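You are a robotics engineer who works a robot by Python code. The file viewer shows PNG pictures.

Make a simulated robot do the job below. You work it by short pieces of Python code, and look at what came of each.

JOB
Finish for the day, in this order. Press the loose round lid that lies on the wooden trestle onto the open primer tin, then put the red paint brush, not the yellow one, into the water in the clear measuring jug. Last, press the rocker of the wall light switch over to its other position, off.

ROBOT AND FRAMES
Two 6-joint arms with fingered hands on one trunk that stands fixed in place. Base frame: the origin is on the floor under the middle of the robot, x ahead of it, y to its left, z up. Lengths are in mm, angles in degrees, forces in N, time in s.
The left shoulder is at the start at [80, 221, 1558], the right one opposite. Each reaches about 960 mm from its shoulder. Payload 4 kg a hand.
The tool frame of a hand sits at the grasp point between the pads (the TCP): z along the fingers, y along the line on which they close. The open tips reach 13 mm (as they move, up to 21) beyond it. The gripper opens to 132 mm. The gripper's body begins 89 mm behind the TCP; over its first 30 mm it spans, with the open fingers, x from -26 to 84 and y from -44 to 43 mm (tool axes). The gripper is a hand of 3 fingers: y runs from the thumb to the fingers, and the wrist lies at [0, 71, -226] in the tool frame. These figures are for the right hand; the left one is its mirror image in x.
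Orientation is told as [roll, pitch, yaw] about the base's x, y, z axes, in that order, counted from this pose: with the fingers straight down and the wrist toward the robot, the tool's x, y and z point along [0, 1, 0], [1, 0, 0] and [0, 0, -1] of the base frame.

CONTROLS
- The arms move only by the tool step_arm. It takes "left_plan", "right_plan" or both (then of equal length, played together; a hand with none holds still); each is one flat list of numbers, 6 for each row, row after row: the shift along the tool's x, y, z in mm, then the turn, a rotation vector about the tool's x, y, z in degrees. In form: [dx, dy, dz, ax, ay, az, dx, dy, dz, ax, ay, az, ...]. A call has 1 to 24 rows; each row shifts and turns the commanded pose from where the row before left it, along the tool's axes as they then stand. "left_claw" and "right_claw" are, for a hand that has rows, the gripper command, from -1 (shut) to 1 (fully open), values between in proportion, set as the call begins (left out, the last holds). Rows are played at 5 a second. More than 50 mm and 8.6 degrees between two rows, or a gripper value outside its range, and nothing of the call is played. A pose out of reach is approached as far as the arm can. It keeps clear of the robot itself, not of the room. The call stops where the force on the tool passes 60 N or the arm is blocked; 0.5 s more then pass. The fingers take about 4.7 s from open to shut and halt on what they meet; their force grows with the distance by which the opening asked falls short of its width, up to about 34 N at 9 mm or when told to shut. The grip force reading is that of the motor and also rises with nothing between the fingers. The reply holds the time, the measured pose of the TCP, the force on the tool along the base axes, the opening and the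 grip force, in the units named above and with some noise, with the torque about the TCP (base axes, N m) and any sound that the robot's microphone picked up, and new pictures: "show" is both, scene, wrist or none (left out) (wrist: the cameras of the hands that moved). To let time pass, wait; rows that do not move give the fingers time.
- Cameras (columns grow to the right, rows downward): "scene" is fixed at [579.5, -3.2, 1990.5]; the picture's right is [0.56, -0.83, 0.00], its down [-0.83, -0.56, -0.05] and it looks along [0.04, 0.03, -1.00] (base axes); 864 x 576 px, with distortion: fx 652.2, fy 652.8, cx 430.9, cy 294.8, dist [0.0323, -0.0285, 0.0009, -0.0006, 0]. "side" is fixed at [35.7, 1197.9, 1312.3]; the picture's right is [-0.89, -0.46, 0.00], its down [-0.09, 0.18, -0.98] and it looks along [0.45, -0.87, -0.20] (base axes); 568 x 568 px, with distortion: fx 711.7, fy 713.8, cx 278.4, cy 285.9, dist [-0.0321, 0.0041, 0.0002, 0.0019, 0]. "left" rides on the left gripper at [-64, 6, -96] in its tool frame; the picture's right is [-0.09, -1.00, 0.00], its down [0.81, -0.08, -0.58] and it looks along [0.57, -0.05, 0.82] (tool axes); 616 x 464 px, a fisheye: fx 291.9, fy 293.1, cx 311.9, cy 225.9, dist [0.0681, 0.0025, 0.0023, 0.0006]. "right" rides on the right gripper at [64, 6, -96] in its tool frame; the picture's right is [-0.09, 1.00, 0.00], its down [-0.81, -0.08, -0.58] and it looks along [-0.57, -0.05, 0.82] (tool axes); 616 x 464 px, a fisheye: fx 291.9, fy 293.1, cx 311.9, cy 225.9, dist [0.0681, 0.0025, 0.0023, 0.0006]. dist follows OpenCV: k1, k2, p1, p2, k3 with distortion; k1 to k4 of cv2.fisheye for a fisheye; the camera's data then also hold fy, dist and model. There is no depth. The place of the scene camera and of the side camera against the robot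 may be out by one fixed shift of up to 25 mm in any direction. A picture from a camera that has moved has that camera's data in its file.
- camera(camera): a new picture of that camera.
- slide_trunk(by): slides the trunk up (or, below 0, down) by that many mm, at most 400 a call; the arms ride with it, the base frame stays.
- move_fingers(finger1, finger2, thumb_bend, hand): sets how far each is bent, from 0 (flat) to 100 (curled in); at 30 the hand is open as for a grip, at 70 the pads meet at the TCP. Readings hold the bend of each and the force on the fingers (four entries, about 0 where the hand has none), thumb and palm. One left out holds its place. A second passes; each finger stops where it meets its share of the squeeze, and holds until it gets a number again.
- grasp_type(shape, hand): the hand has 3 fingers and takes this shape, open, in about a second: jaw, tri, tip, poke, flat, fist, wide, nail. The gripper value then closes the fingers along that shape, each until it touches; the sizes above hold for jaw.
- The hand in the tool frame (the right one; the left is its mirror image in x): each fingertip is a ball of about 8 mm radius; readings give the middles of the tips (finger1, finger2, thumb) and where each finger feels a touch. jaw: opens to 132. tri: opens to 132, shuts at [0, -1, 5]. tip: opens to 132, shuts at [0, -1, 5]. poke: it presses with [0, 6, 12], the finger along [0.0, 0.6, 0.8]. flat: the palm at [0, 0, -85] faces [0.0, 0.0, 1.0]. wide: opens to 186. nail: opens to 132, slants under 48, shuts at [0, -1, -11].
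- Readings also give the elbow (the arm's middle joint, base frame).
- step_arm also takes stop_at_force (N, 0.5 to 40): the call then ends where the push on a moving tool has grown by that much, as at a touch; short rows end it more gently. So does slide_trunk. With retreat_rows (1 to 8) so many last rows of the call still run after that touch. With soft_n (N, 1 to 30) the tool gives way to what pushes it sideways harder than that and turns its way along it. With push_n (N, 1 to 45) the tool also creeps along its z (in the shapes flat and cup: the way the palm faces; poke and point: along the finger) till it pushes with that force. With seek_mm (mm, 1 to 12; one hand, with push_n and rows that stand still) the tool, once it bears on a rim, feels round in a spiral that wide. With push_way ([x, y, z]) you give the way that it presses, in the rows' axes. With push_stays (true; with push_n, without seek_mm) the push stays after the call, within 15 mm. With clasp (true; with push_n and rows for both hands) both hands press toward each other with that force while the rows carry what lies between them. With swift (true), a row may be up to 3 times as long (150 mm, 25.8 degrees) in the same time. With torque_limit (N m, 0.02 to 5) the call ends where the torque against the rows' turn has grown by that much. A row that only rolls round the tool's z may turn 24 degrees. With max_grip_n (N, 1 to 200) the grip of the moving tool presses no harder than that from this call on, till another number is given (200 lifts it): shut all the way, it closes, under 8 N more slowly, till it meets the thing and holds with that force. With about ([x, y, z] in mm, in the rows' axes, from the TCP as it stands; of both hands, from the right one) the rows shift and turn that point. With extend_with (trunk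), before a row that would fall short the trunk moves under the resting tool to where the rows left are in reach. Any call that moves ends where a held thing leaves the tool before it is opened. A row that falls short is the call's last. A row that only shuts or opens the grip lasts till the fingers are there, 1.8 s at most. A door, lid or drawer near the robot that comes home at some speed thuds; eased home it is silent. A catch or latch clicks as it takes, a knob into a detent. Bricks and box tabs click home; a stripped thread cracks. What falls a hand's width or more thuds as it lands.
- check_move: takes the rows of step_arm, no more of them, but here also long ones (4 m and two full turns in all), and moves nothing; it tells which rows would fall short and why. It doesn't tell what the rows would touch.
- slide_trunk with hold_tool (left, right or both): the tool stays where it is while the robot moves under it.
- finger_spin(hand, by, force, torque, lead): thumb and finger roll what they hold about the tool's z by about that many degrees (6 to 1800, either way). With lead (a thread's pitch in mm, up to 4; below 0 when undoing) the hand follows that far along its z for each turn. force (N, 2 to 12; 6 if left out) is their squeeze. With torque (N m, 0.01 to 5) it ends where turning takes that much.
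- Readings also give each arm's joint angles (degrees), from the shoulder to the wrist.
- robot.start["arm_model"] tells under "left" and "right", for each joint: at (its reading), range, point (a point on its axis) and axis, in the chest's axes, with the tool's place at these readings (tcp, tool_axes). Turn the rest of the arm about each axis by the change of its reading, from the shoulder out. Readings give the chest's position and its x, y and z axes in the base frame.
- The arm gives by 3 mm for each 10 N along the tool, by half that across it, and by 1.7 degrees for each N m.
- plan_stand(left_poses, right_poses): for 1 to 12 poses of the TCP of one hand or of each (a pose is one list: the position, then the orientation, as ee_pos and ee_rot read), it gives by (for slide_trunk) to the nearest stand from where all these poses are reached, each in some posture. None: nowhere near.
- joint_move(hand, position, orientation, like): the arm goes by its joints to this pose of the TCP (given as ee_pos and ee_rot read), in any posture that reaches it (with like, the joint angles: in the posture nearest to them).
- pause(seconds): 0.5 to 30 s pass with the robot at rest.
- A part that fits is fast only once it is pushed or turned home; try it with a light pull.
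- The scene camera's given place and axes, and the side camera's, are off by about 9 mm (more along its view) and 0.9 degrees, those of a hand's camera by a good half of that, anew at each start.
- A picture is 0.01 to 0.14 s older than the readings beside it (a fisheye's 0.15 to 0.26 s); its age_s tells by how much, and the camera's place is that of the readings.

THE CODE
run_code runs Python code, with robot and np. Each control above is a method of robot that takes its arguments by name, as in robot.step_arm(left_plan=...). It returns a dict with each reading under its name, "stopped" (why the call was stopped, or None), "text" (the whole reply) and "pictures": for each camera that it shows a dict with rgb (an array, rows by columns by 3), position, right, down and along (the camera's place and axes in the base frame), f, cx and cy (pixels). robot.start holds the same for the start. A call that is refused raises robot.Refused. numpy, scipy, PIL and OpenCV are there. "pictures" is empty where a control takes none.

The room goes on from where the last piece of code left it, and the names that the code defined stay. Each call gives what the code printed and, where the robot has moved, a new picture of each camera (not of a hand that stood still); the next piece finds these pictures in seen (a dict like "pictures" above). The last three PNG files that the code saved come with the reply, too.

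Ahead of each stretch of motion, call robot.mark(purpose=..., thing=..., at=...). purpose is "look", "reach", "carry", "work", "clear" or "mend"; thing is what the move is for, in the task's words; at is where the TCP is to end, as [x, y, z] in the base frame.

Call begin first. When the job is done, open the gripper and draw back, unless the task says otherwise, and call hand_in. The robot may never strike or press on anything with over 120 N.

Request:
begin()

```text
The code runs in /workdir/runs/start0.
t: 0.0
left_ee_pos: [601.1, 220.9, 940.9]
left_ee_rot: [0.0, 0.1, 0.0]
left_contact_force: [0.6, 0.8, 0.0]
left_ft_torque: [0.0, 0.0, 0.01]
left_finger_gap: 131.7
left_finger_force: 0.0
left_shape: jaw
left_bend: [30.0, 30.0, 30.0]
left_finger forces: [0.0, 0.1, 0.0, 0.0, 0.1, 0.0]
left_fingertips: [[-11.6, 74.0, 4.4], [11.1, 73.9, 4.2], [-0.2, -75.3, 3.8]]
left_joint angles: [0.0, 38.8, 0.0, 37.2, 0.0, -115.8, 0.0]
left_elbow: [342.3, 222.6, 1293.1]
right_ee_pos: [599.5, -219.5, 943.3]
right_ee_rot: [0.0, 0.0, 0.0]
right_contact_force: [-0.7, -0.1, -0.1]
right_ft_torque: [-0.01, -0.02, 0.01]
right_finger_gap: 132.0
right_finger_force: 0.1
right_shape: jaw
right_bend: [30.0, 30.0, 30.0]
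right_finger forces: [0.0, 0.1, 0.0, 0.1, 0.0, 0.1]
right_fingertips: [[11.2, 73.6, 5.5], [-12.1, 74.3, 4.9], [0.3, -74.6, 4.0]]
right_joint angles: [0.0, 38.7, 0.0, 37.3, 0.0, -115.9, 0.0]
right_elbow: [344.1, -220.8, 1290.9]
trunk travel left (down, up): [-811.0, 29.0]
chest position: [5.7, 0.5, 1557.7]
chest axes: [[1.0, 0.0, -0.0036], [0.0, 1.0, 0.0], [0.0036, 0.0, 1.0]]
at 0 s; pictures: scene, right, left, side
```

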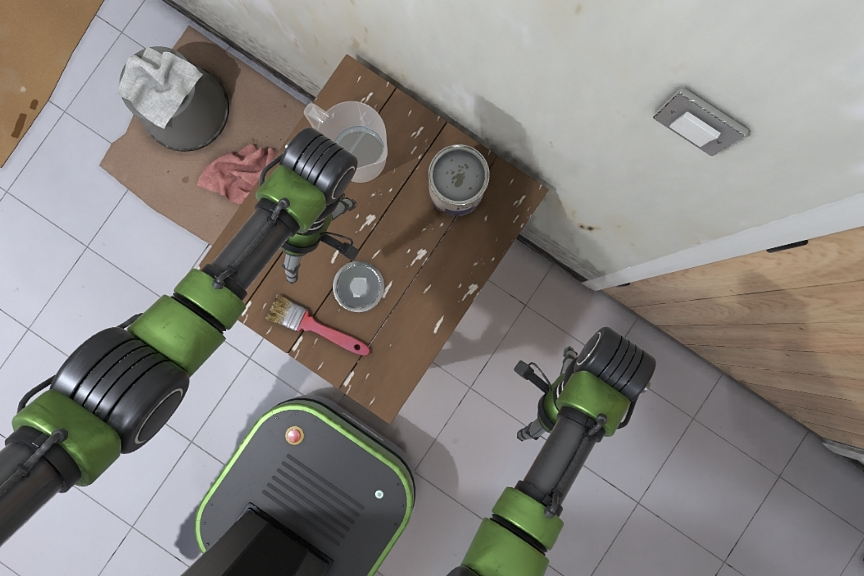

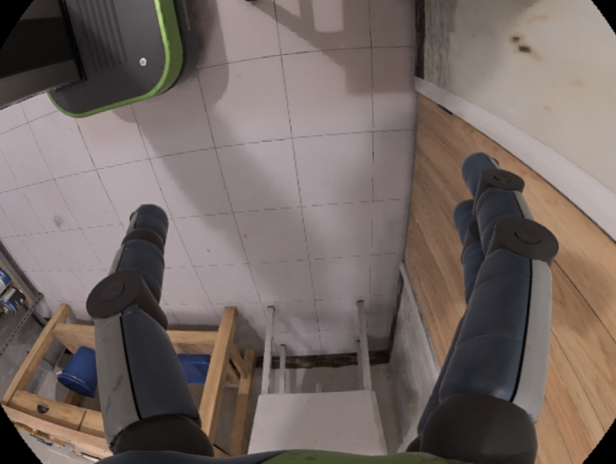

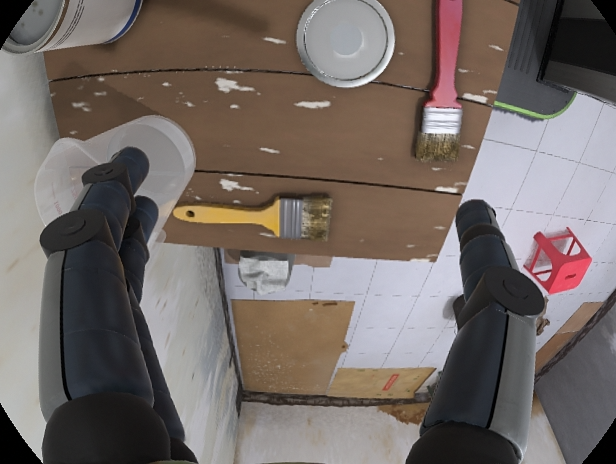

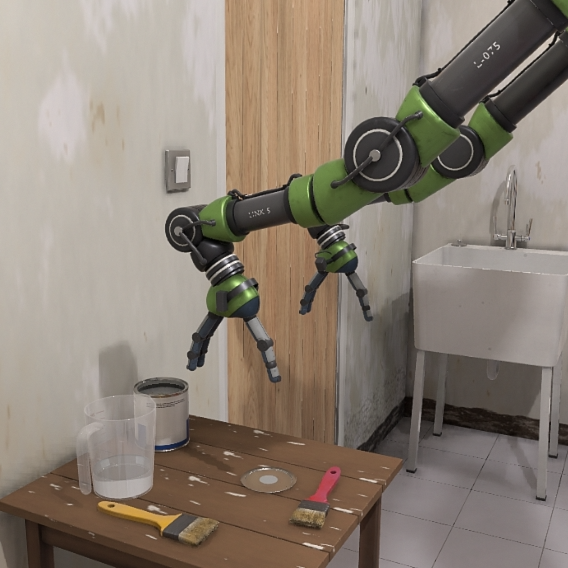

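```python
import cv2, json
from PIL import Image
S=robot.start
print(S.keys())
for k,p in S['pictures'].items():
    print(k,{a:(b if a!='rgb' else b.shape) for a,b in p.items()})
print(S['arm_model'])
def crop(p,x0,y0,x1,y1,s,name):
    im=Image.fromarray(p['rgb'][y0:y1,x0:x1]).resize(((x1-x0)*s,(y1-y0)*s),Image.BICUBIC); im.save(name)
P=S['pictures']
crop(P['scene'],240,70,540,370,4,'a.png')
crop(P['side'],50,350,380,568,4,'b.png')
crop(P['left'],0,0,500,270,3,'c.png')
```

```text
dict_keys(['stopped', 'text', 't', 'left_ee_pos', 'left_ee_rot', 'left_contact_force', 'left_ft_torque', 'left_finger_gap', 'left_finger_force', 'left_shape', 'left_bend', 'left_finger forces', 'left_fingertips', 'left_joint angles', 'left_elbow', 'right_ee_pos', 'right_ee_rot', 'right_contact_force', 'right_ft_torque', 'right_finger_gap', 'right_finger_force', 'right_shape', 'right_bend', 'right_finger forces', 'right_fingertips', 'right_joint angles', 'right_elbow', 'trunk travel left (down, up)', 'chest position', 'chest axes', 'pictures', 'arm_model'])
scene {'position': array([ 579.5,   -3.2, 1990.5]), 'right': array([ 0.558 , -0.8299,  0.    ]), 'down': array([-0.8288, -0.5573, -0.0509]), 'along': array([ 0.0422,  0.0284, -0.9987]), 'f': 652.2, 'cx': 430.9, 'cy': 294.8, 'fy': 652.8, 'dist': array([ 0.0323, -0.0285,  0.0009, -0.0006,  0.    ]), 'model': 'radial', 'age_s': 0.021, 'rgb': (576, 864, 3)}
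right {'position': array([ 606.4, -157. , 1038.4]), 'right': array([ 0.9957, -0.0928, -0.0014]), 'down': array([-0.0752, -0.8146,  0.5751]), 'along': array([-0.0545, -0.5725, -0.8181]), 'f': 291.9, 'cx': 311.9, 'cy': 225.9, 'fy': 293.1, 'dist': array([0.0681, 0.0025, 0.0023, 0.0006]), 'model': 'fisheye', 'age_s': 0.193, 'rgb': (464, 616, 3)}
left {'position': array([ 605.9,  157.2, 1038.8]), 'right': array([-0.9957, -0.0924,  0.001 ]), 'down': array([-0.075 ,  0.815 ,  0.5745]), 'along': array([-0.0538,  0.572 , -0.8185]), 'f': 291.9, 'cx': 311.9, 'cy': 225.9, 'fy': 293.1, 'dist': array([0.0681, 0.0025, 0.0023, 0.0006]), 'model': 'fisheye', 'age_s': 0.231, 'rgb': (464, 616, 3)}
side {'position': array([  35.7, 1197.9, 1312.3]), 'right': array([-0.8884, -0.4591,  0.    ]), 'down': array([-0.0939,  0.1818, -0.9788]), 'along': array([ 0.4494, -0.8696, -0.2046]), 'f': 711.7, 'cx': 278.4, 'cy': 285.9, 'fy': 713.8, 'dist': array([-0.0321,  0.0041,  0.0002,  0.0019,  0.    ]), 'model': 'radial', 'age_s': 0.021, 'rgb': (568, 568, 3)}
{'left': {'at': [0.0, 38.78, 0.0, 37.17, -0.01, -115.81, -0.01], 'range': [[-107.0, 107.0], [-66.0, 124.0], [0.0, 0.0], [2.0, 147.0], [-164.0, 164.0], [-115.0, 115.0], [-172.0, 172.0]], 'point': [[74.0, 220.8, 104.0], [74.4, 220.8, 0.4], [145.2, 220.8, -87.0], [339.8, 220.8, -267.2], [437.0, 220.8, -330.2], [662.8, 220.8, -385.9], [618.1, 220.8, -439.8]], 'axis': [[-0.0036, 0.0, 1.0], [0.0, -1.0, 0.0], [0.0, 0.0, 0.0], [0.0, -1.0, 0.0], [-0.9709, 0.0, 0.2393], [-0.0001, -1.0, -0.0001], [0.6382, -0.0001, 0.7699]], 'slides': [False, False, False, False, False, False, False], 'tcp': [593.5, 220.8, -611.9], 'tool_axes': [[0.0002, 1.0, 0.0], [1.0, -0.0002, 0.006], [0.006, 0.0, -1.0]]}, 'right': {'at': [0.0, 38.75, 0.0, 37.33, 0.0, -115.95, 0.0], 'range':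 [[-107.0, 107.0], [-66.0, 124.0], [0.0, 0.0], [2.0, 147.0], [-164.0, 164.0], [-115.0, 115.0], [-172.0, 172.0]], 'point': [[74.0, -220.8, 104.0], [74.4, -220.8, 0.4], [145.1, -220.8, -87.1], [339.7, -220.8, -267.4], [437.0, -220.8, -330.2], [662.9, -220.8, -385.3], [618.2, -220.8, -439.2]], 'axis': [[0.0036, 0.0, -1.0], [0.0, -1.0, 0.0], [0.0, 0.0, 0.0], [0.0, -1.0, 0.0], [0.9715, 0.0, -0.2371], [0.0, -1.0, 0.0], [-0.6382, 0.0, -0.7698]], 'slides': [False, False, False, False, False, False, False], 'tcp': [593.5, -220.8, -611.3], 'tool_axes': [[0.0, 1.0, -0.0001], [1.0, 0.0, 0.0059], [0.0059, -0.0001, -1.0]]}}
at 0 s; pictures: a.png, b.png, c.png
```

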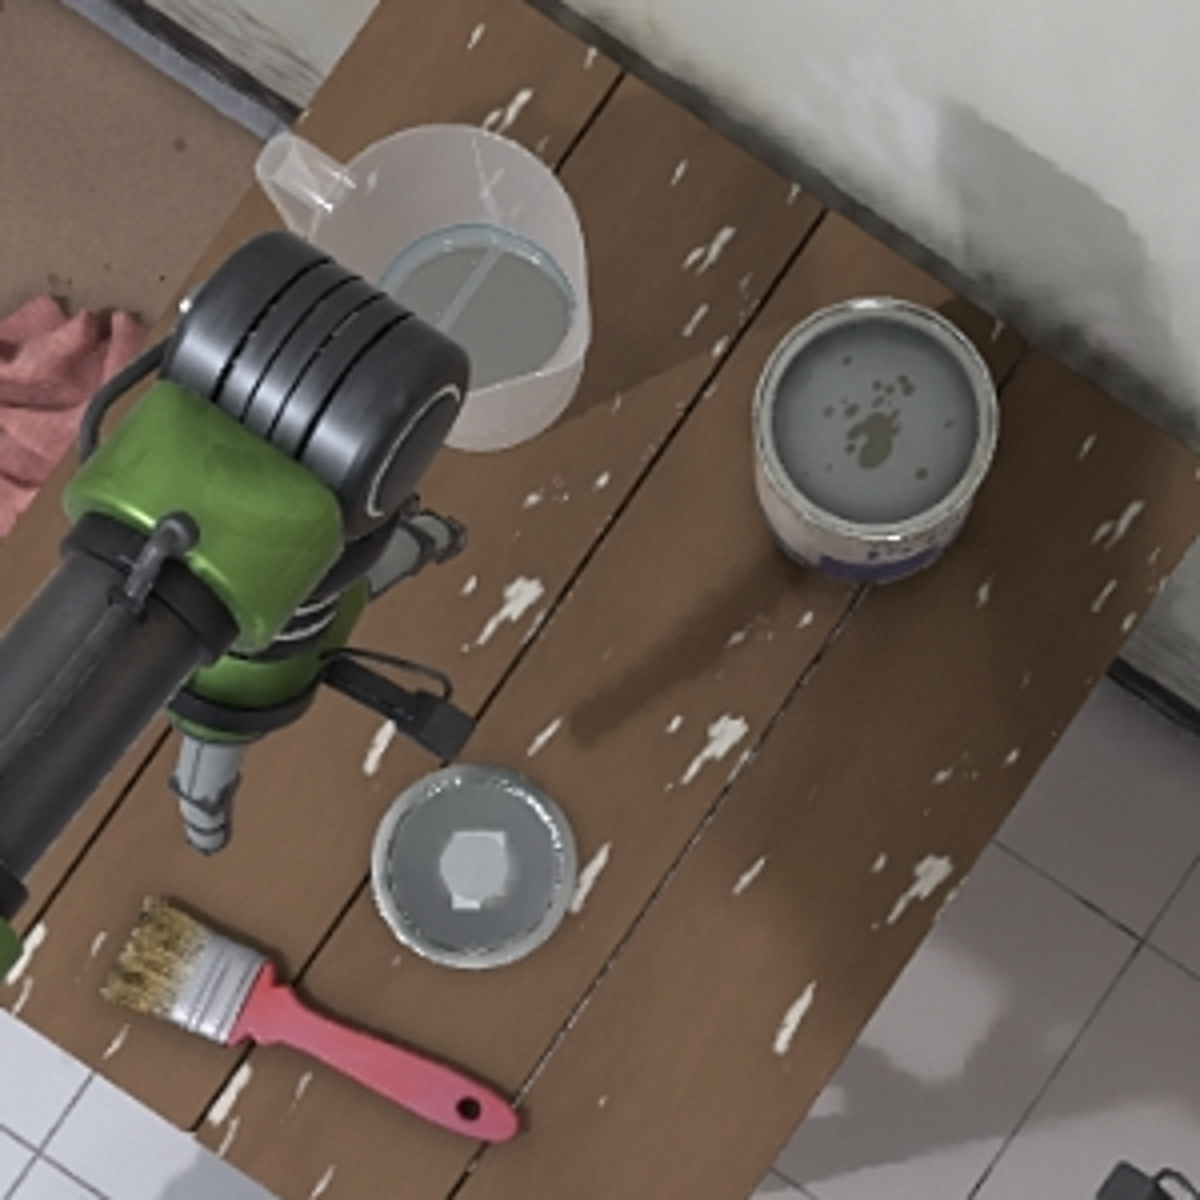

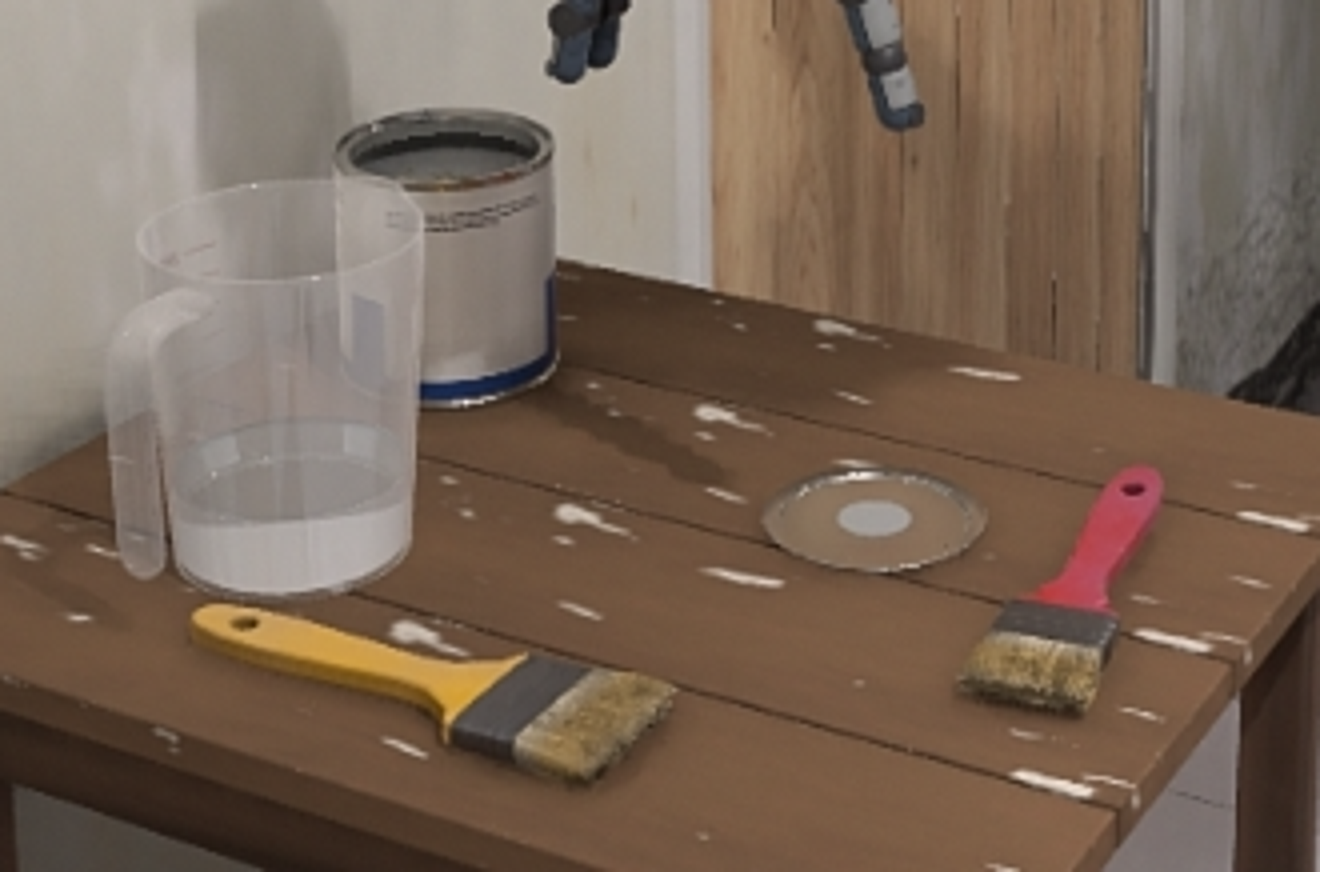

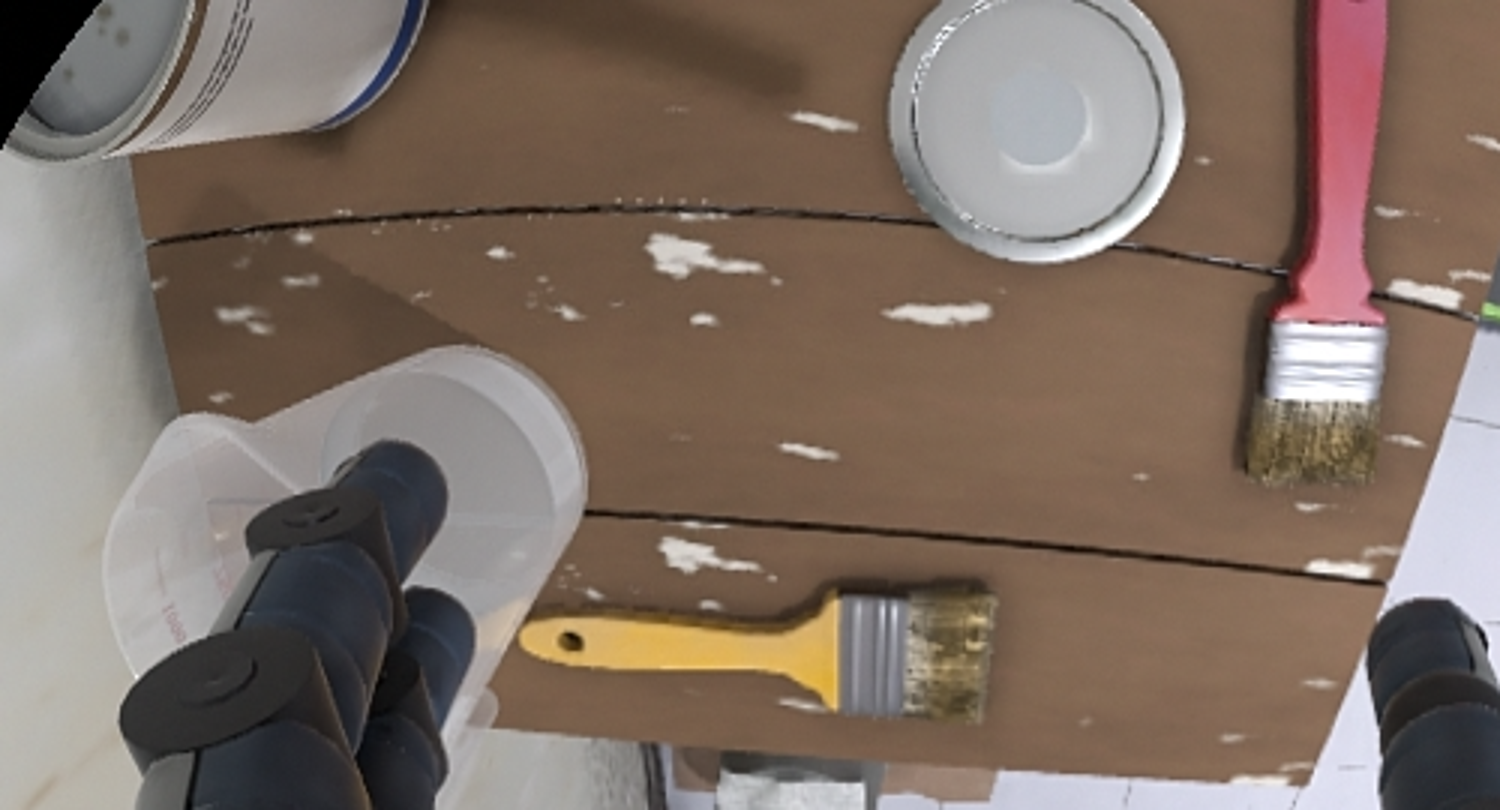

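```python
from scipy.spatial.transform import Rotation as Rot
from scipy.optimize import least_squares
def Km(p): return np.array([[p['f'],0,p['cx']],[0,p['fy'],p['cy']],[0,0,1.]])
def Rm(p):
    R=np.array([p['right'],p['down'],p['along']],float)
    u,s,vt=np.linalg.svd(R); return u@vt
def ray(p,uv):
    uv=np.array(uv,float).reshape(-1,1,2)
    if p['model']=='fisheye': n=cv2.fisheye.undistortPoints(uv,Km(p),np.array(p['dist'],float))
    else: n=cv2.undistortPoints(uv,Km(p),np.array(p['dist'],float))
    n=n.reshape(-1,2); d=np.c_[n,np.ones(len(n))]@Rm(p)
    d/=np.linalg.norm(d,axis=1)[:,None]
    return d if len(d)>1 else d[0]
def proj(p,X):
    X=np.array(X,float).reshape(-1,3); c=((X-p['position'])@Rm(p).T).reshape(-1,1,3)
    if p['model']=='fisheye': u,_=cv2.fisheye.projectPoints(c,np.zeros(3),np.zeros(3),Km(p),np.array(p['dist'],float))
    else: u,_=cv2.projectPoints(c,np.zeros(3),np.zeros(3),Km(p),np.array(p['dist'],float))
    u=u.reshape(-1,2); return u if len(u)>1 else u[0]
def onz(p,uv,z):
    d=np.atleast_2d(ray(p,uv)); o=np.array(p['position']); X=o+d*((z-o[2])/d[:,2])[:,None]
    return X if len(X)>1 else X[0]
def tri(obs):
    A=np.zeros((3,3));b=np.zeros(3)
    for p,uv in obs:
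        d=ray(p,uv);M=np.eye(3)-np.outer(d,d);A+=M;b+=M@p['position']
    X=np.linalg.solve(A,b)
    return X,[np.round(proj(p,X)-uv,1) for p,uv in obs]
def un(x0,y0,s): return lambda u,v:np.array([x0+(u+.5)/s-.5,y0+(v+.5)/s-.5])
A_,B_,C_=un(240,70,4),un(50,350,4),un(0,0,3)
np.set_printoptions(precision=1,suppress=True)
sc,sd,lf=P['scene'],P['side'],P['left']
print('lid',tri([(sc,A_(474,866)),(sd,B_(874,519)),(lf,C_(1038,117))]))
print('hole',tri([(sc,A_(468,1107)),(sd,B_(1133,488))]))
print('splat',tri([(sc,A_(520,597)),(sd,B_(572,515)),(lf,C_(680,255))]))
print('spot',tri([(sc,A_(378,746)),(sd,B_(742,577)),(lf,C_(938,313))]))
print('tin',tri([(sc,A_(876,418)),(sd,B_(444,148))]))
print('yhole',tri([(lf,C_(571,640)),(sd,B_(244,623))]))
print('thumb',tri([(sc,A_(207,838)),(sd,B_(903,115))]))
print('switch',tri([(sc,(696,128)),(sd,(182,169))]))
crop(sc,630,70,770,170,7,'a.png')
crop(sd,150,135,210,205,12,'b.png')
crop(sd,170,220,400,400,5,'c.png')
```

```text
lid (array([576.5, 159.1, 716.7]), [array([ 3.1, -3.2]), array([ 8.4, -0.7]), array([-5.5,  8.1])])
hole (array([480.5, 100.6, 726.8]), [array([ 1.1, -5.7]), array([ 6.2, -0.1])])
splat (array([699.6, 216.3, 711.4]), [array([ 3. , -3.5]), array([8.4, 1.5]), array([-4.1,  7.7])])
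spot (array([601.5, 231.8, 714.1]), [array([ 3.7, -4.2]), array([8.9, 0.8]), array([-3. ,  7.7])])
tin (array([845.9, 115.3, 828.6]), [array([ 0.2, -5.9]), array([5.2, 1. ])])
yhole (array([760.1, 379.6, 720.1]), [array([-5.3,  3.1]), array([4.3, 2.9])])
thumb (array([528.2, 233.3, 934.8]), [array([ 0.8, -6.3]), array([6.4, 0.3])])
switch (array([ 951.5, -125.1, 1240.6]), [array([ 0.7, -7.3]), array([3.6, 1.1])])
at 0 s; pictures: a.png, b.png, c.png
```

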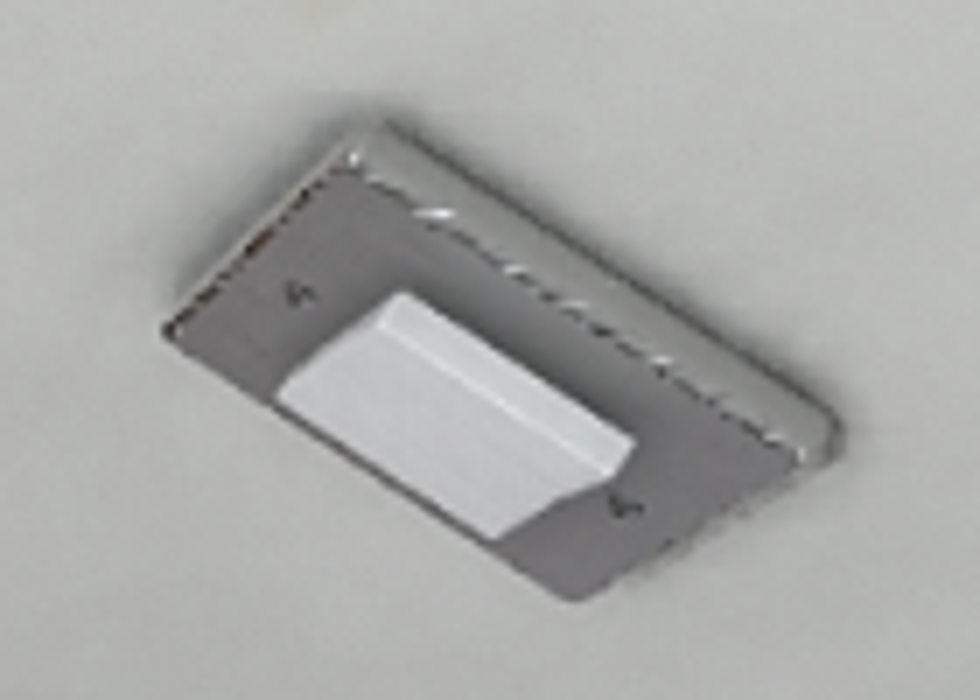

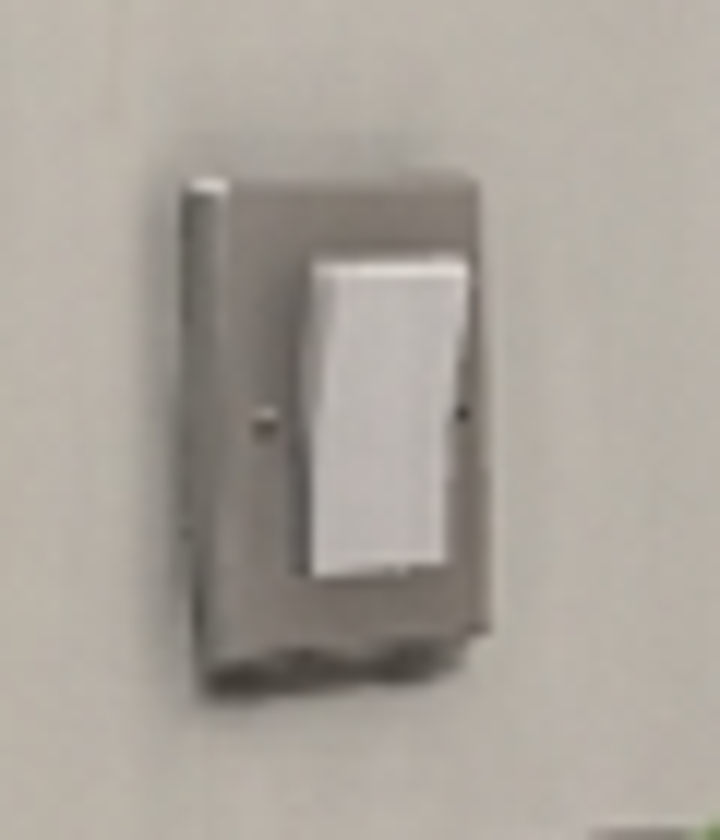

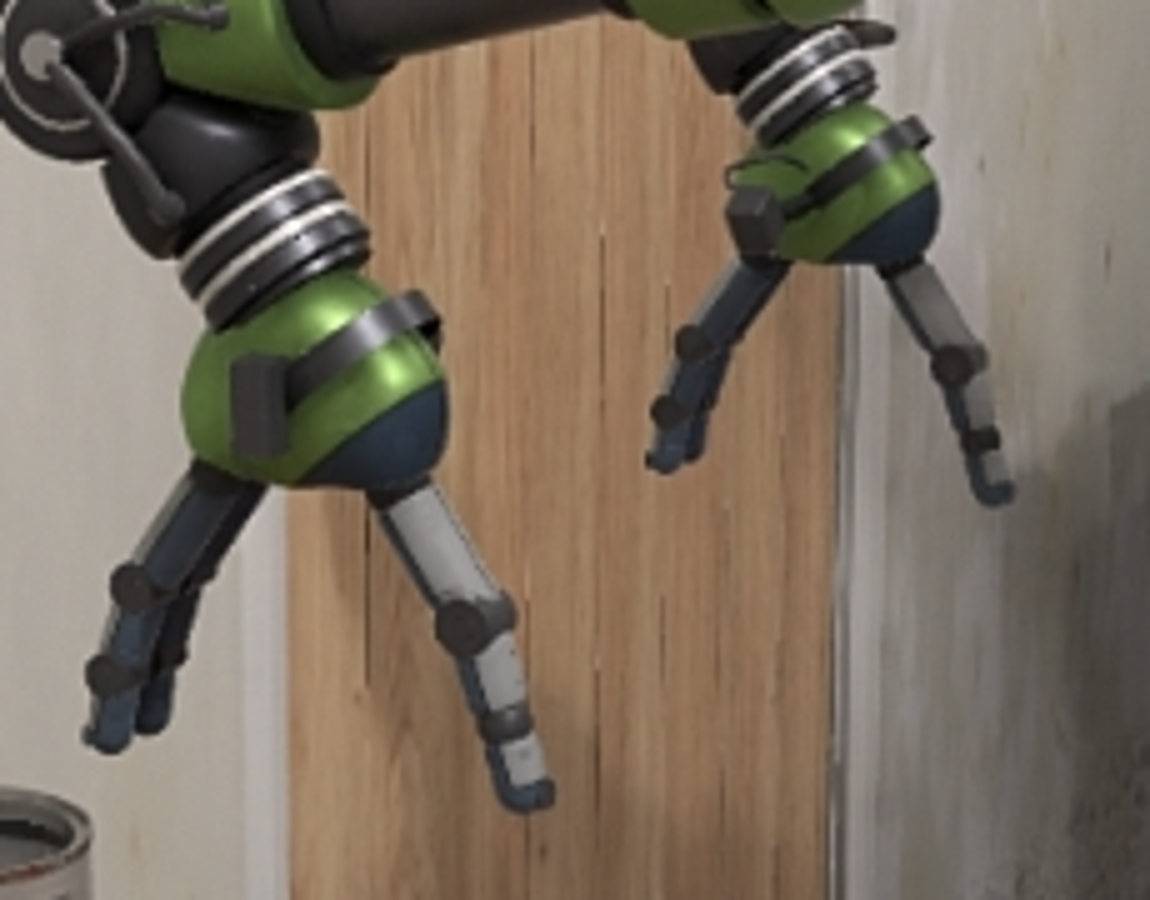

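```python
def avgpic(name,n=6):
    ps=[robot.camera(camera=name)['pictures'][name] for i in range(n)]
    p=dict(ps[0]); p['rgb']=np.mean([q['rgb'].astype(float) for q in ps],0).round().astype(np.uint8)
    for k in ['position','right','down','along']: p[k]=np.mean([q[k] for q in ps],0)
    return p
r=robot.camera(camera='left'); print(r['text'])
sc,sd,lf,rt=[avgpic(n) for n in ['scene','side','left','right']]
print(lf['position'],rt['position'])
crop(sc,265,185,375,295,9,'a.png')
crop(sc,500,335,610,445,9,'b.png')
crop(lf,0,0,616,464,2,'c.png')
```

```text
taken
[ 605.9  157.2 1038.8] [ 606.4 -157.  1038.4]
at 0 s; pictures: a.png, b.png, c.png
```

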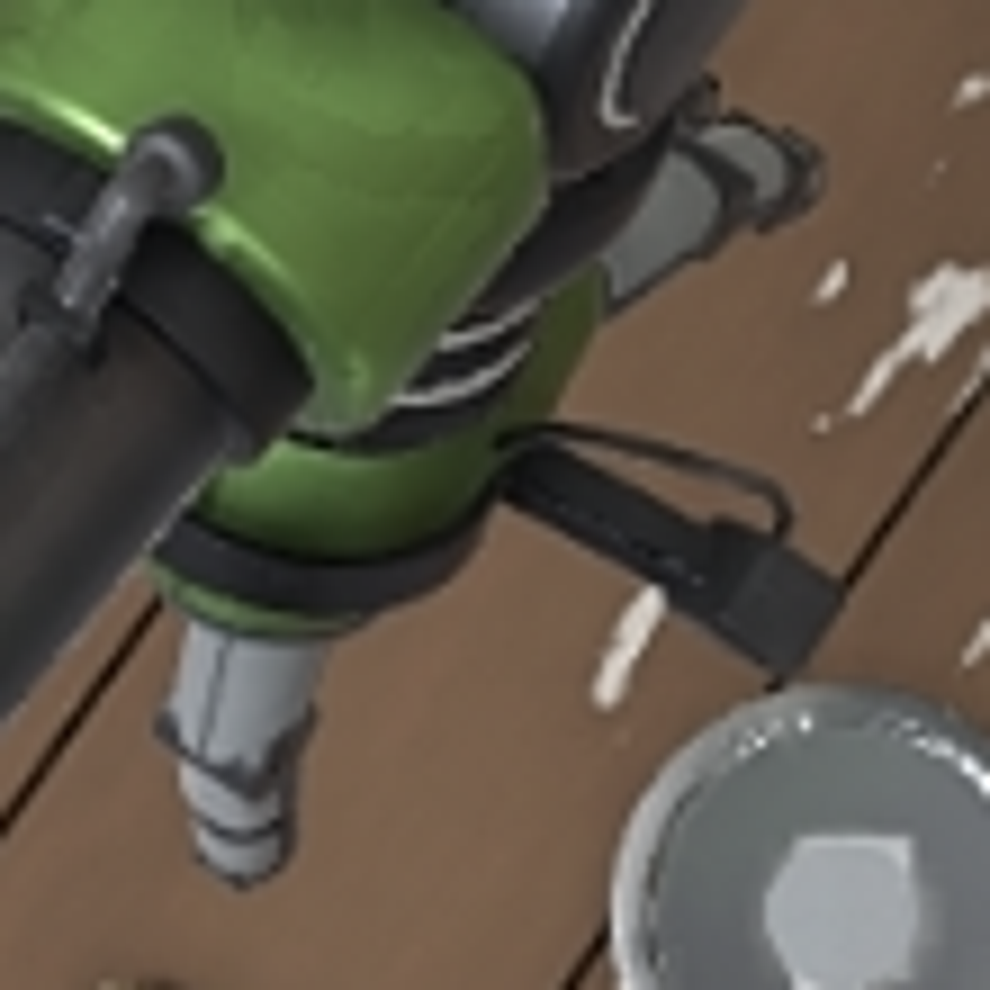

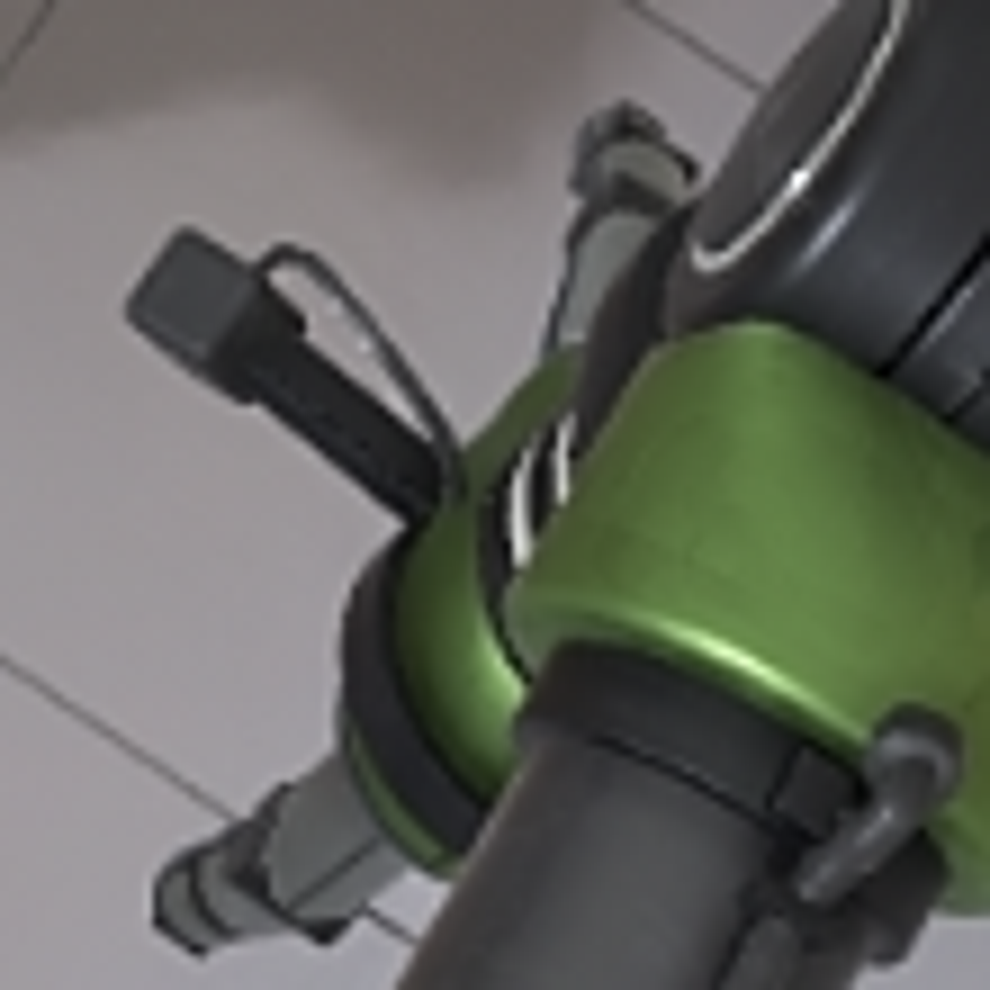

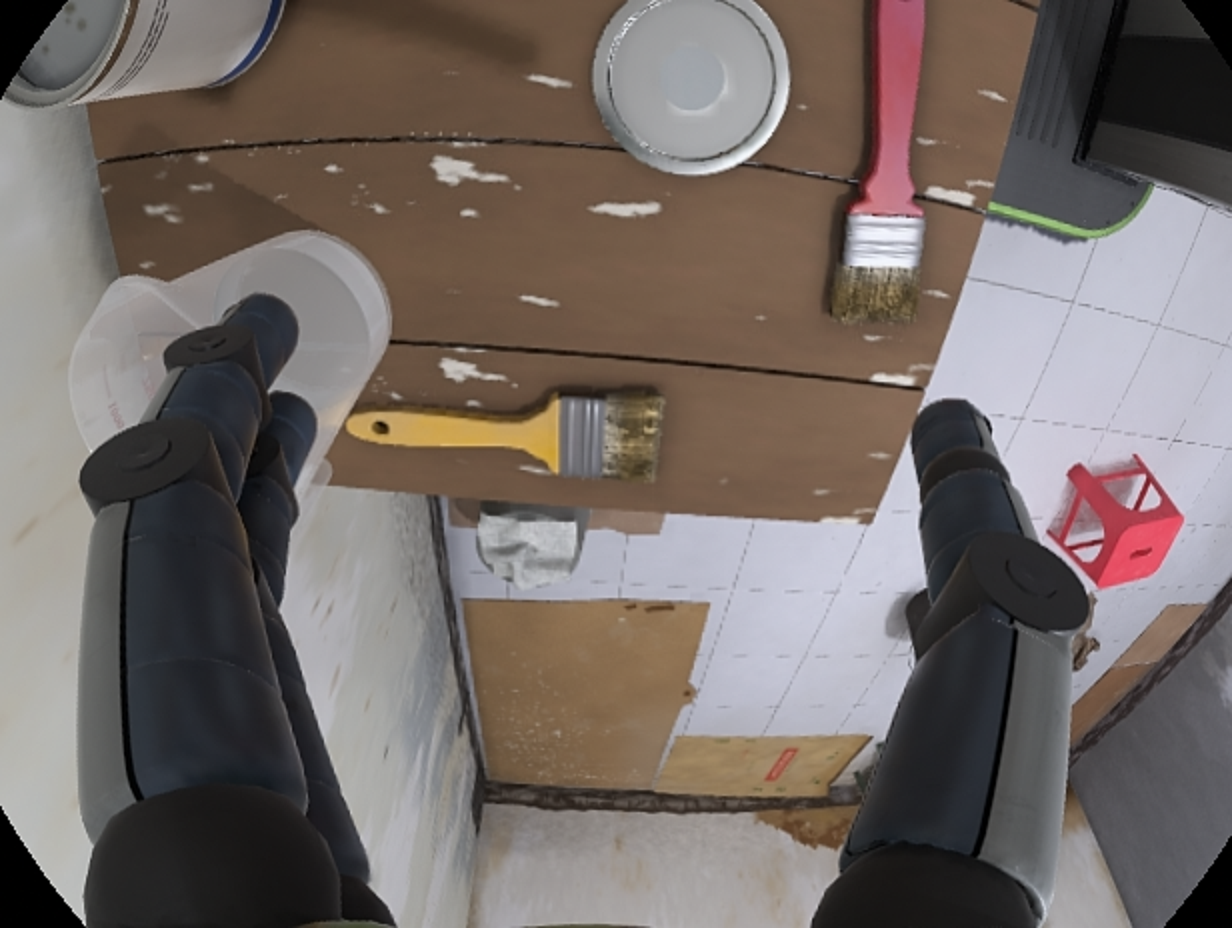

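```python
R0=np.array([[0,1,0],[1,0,0],[0,0,-1.]]).T
def Rtool(rpy): return Rot.from_euler('xyz',rpy,degrees=True).as_matrix()@R0
def rpyof(R): return Rot.from_matrix(R@R0.T).as_euler('xyz',degrees=True)
def corr(p,c):
    q=dict(p); R=Rm(p)
    q['position']=p['position']+R.T@c[:3]
    R2=Rot.from_rotvec(np.radians(c[3:6])).as_matrix().T@R
    q['right'],q['down'],q['along']=R2
    return q
def toolpose(p,hand):
    # tool pose from camera's nominal data
    p0=P[hand]; Rt0=Rtool([0,0.1,0])
    Rrel=Rm(p).T@Rm(p0); Rt=Rrel@Rt0
    off=np.array([-64 if hand=='left' else 64,6,-96.])
    return p['position']-Rt@off,Rt
print(toolpose(lf,'left')[0],toolpose(rt,'right')[0])
TL=np.array([600.2,220.8,942.3]);TR=np.array([600.3,-220.8,942.5]);Rt0=Rtool([0,0.1,0])
tipL=[TL+Rt0@np.array(t) for t in [[-11.6,74,4.6],[11.6,74,4.6],[0,-75,4]]]
tipR=[TR+Rt0@np.array(t) for t in [[11.6,74,4.6],[-11.6,74,4.6],[0,-75,4]]]
D_=un(170,220,5);E_=un(265,185,9);F_=un(500,335,9);G_=un(0,0,2)
known=[('side',tipL[2],D_(522,788),.7),('side',tipL[1],D_(112,730),.7),('side',tipL[0],D_(151,712),.7),
('side',tipR[2],D_(991,487),.7),('side',tipR[0],D_(667,455),.7),('side',tipR[1],D_(690,443),.7),
('scene',tipL[2],E_(243,840),1),('scene',tipL[0],E_(777,172),1.2),('scene',tipR[2],F_(198,905),1),('scene',tipR[0],F_(618,150),1.2),
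('left',tipL[2],G_(948,432),3),('left',tipL[0],G_(263,327),3),('left',tipL[1],G_(288,420),3)]
cams={'scene':sc,'side':sd,'left':lf}
for n,X,uv,s in known: print(n,proj(cams[n],X)-uv)
N=None
raw=[((520,597),(572,515),(680,255)),((378,746),(742,577),(938,313)),((470,584),(563,540),(703,319)),((545,737),(725,494),(822,122)),
((603,480),(449,480),(499,252)),((533,499),(467,513),(568,313)),((115,1043),(1140,713),(1404,440)),((98,943),(1025,734),(1310,507)),
((230,1090),(1172,641),(1425,293)),((302,1085),(1143,599),(1389,211)),((725,735),(712,413),N),((750,875),(852,397),N),((795,1018),(985,374),N),
((932,872),(832,327),N),((675,723),(704,436),N),(N,(578,610),(808,452)),(N,(859,683),(1140,476)),(N,(1050,783),(1340,569)),(N,(412,632),(682,553)),
((195,1130),(1233,668),(1478,318)),((828,208),N,(148,244)),((720,346),N,(303,237)),((694,319),N,(300,281)),((679,171),N,(220,397))]
feats=[[(n,f(*uv)) for n,f,uv in zip(['scene','side','left'],[A_,B_,C_],r) if uv] for r in raw]
def res(x,v=False):
    cc={n:corr(cams[n],x[6*i:6*i+6]) for i,n in enumerate(cams)}
    z=x[18]; XY=x[19:].reshape(-1,2); r=[]
    for f,xy in zip(feats,XY):
        for n,uv in f: r+=list((proj(cc[n],[*xy,z])-uv)/.5)
    for n,X,uv,s in known: r+=list((proj(cc[n],X)-uv)/s)
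    r+=list(x[:18]/np.array([15,15,15,.6,.6,.6]*2+[3,3,4,.35,.35,.35]))
    return np.array(r)
x0=np.r_[np.zeros(18),714,np.array([onz(cams[f[0][0]],f[0][1],714)[:2] for f in feats]).ravel()]
sol=least_squares(res,x0,loss='soft_l1')
print(sol.x[:18].reshape(3,6),sol.x[18]); print(sol.fun)
cov=np.linalg.inv(sol.jac.T@sol.jac); print(np.sqrt(np.diag(cov))[:23])
CC={n:sol.x[6*i:6*i+6] for i,n in enumerate(cams)}
scC,sdC,lfC=[corr(cams[n],CC[n]) for n in cams]
ZT=sol.x[18]
```

```text
[599.7 221.2 942.8] [ 600.2 -221.   942.4]
side [12.9 -2.7]
side [13.2 -1.9]
side [12.8 -2. ]
side [11.3 -2.2]
side [10.7 -1.8]
side [10.4 -1.6]
scene [5.5 0.6]
scene [4.1 3. ]
scene [ 3.6 -2.3]
scene [ 2.  -0.5]
left [ 0.3 10.6]
left [ 5.6 12.3]
left [ 4.  11.8]
[[ 8.5 -0.2 12.  -0.  -0.1 -0.2]
 [ 8.1  6.   9.2  0.4  0.6 -0.3]
 [ 1.3  5.4  3.4  0.5  0.   0. ]] 719.6436363461089
[-0.3  0.   1.9 -0.1 -0.6  0.2  2.6 -3.2 -0.   0.2  1.   0.1  0.1  0.5
  0.   0.3 -0.2  0.1 -0.2 -0.8  0.4  0.3  0.  -0.3 -0.   0.2  0.   0.1
 -0.2  0.1 -0.  -0.2 -0.   0.2  0.1 -0.1  0.8 -0.5  0.1  0.5  0.3  0.2
 -0.3  0.5 -0.2  0.5 -0.3 -0.4 -0.   1.5 -0.1 -0.6 -0.4  0.3  0.6 -0.5
  0.4 -0.2  0.1  0.3 -0.1 -0.5  0.5 -0.2 -0.2  0.1 -0.1 -0.6 -0.4  0.1
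 -0.1 -1.4 -0.3  0.3 -0.3 -1.1 -0.2 -0.1  0.1 -0.5  0.1  0.7 -0.2 -0.1
 -0.7  0.4  0.4 -0.3  0.5  0.5 -0.6 -0.2 -1.2  0.1  0.6 -0.5 -1.9  2.3
 -1.6 -4.1 -0.  -0.  -0.8  0.2 -0.6 -0.2  0.2 -0.1  0.1  0.   0.9 -0.2
  0.5  0.2  0.4 -0.1  0.3  0.1  0.5 -0.8  0.1 -0.  -0.2 -0.2  0.9  1.
 -0.1  1.2 -0.4  1.6  0.3 -0.3 -0.1  1.2  0.4 -0.7 -0.3  0.3  0.5  0.4
 -0.3  0.2 -0.8  0.7  0.6 -0.   0.8 -0.1 -0.2 -0.3  0.5  0.4  0.6  0.7
  1.  -0.5  0.4  1.8  0.8  1.5  0.1  0. ]
[7.5 5.7 3.7 0.3 0.4 0.1 3.6 3.4 5.1 0.1 0.2 0.1 1.1 1.2 1.  0.4 0.2 0.1
 1.2 1.1 1.3 1.  1.4]
at 0 s; pictures: none, as the robot has not moved
```

```python
def rect(p,xc,yc,z,half,s=4,grid=20):
    # picture: up = +x, right = -y
    n=int(2*half*s); a=(np.arange(n)+.5)/s-half
    X=xc-a[:,None]+0*a[None,:]; Y=yc-a[None,:]+0*a[:,None]
    uv=proj(p,np.c_[X.ravel(),Y.ravel(),np.full(n*n,z)]).reshape(n,n,2).astype(np.float32)
    im=cv2.remap(p['rgb'],uv[...,0],uv[...,1],cv2.INTER_CUBIC)
    if grid:
        for x in np.arange(np.ceil((xc-half)/grid)*grid,xc+half,grid):
            v=int((xc+half-x)*s); cv2.line(im,(0,v),(12,v),(255,255,0),1); cv2.putText(im,str(int(x)),(14,v+4),0,.4,(255,255,0))
            for y in np.arange(np.ceil((yc-half)/grid)*grid,yc+half,grid):
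                cv2.circle(im,(int((yc+half-y)*s),v),1,(0,255,255),-1)
        for y in np.arange(np.ceil((yc-half)/grid)*grid,yc+half,grid):
            u=int((yc+half-y)*s); cv2.line(im,(u,0),(u,12),(255,255,0),1); cv2.putText(im,str(int(y)),(u-12,24),0,.4,(255,255,0))
    return im
Image.fromarray(np.hstack([rect(p,540,160,ZT+6,120,3) for p in [scC,lfC]])).save('a.png')
crop(sd,230,455,350,535,11,'b.png')
crop(sd,125,368,200,460,11,'c.png')
```

```text
at 0 s; pictures: a.png, b.png, c.png
```

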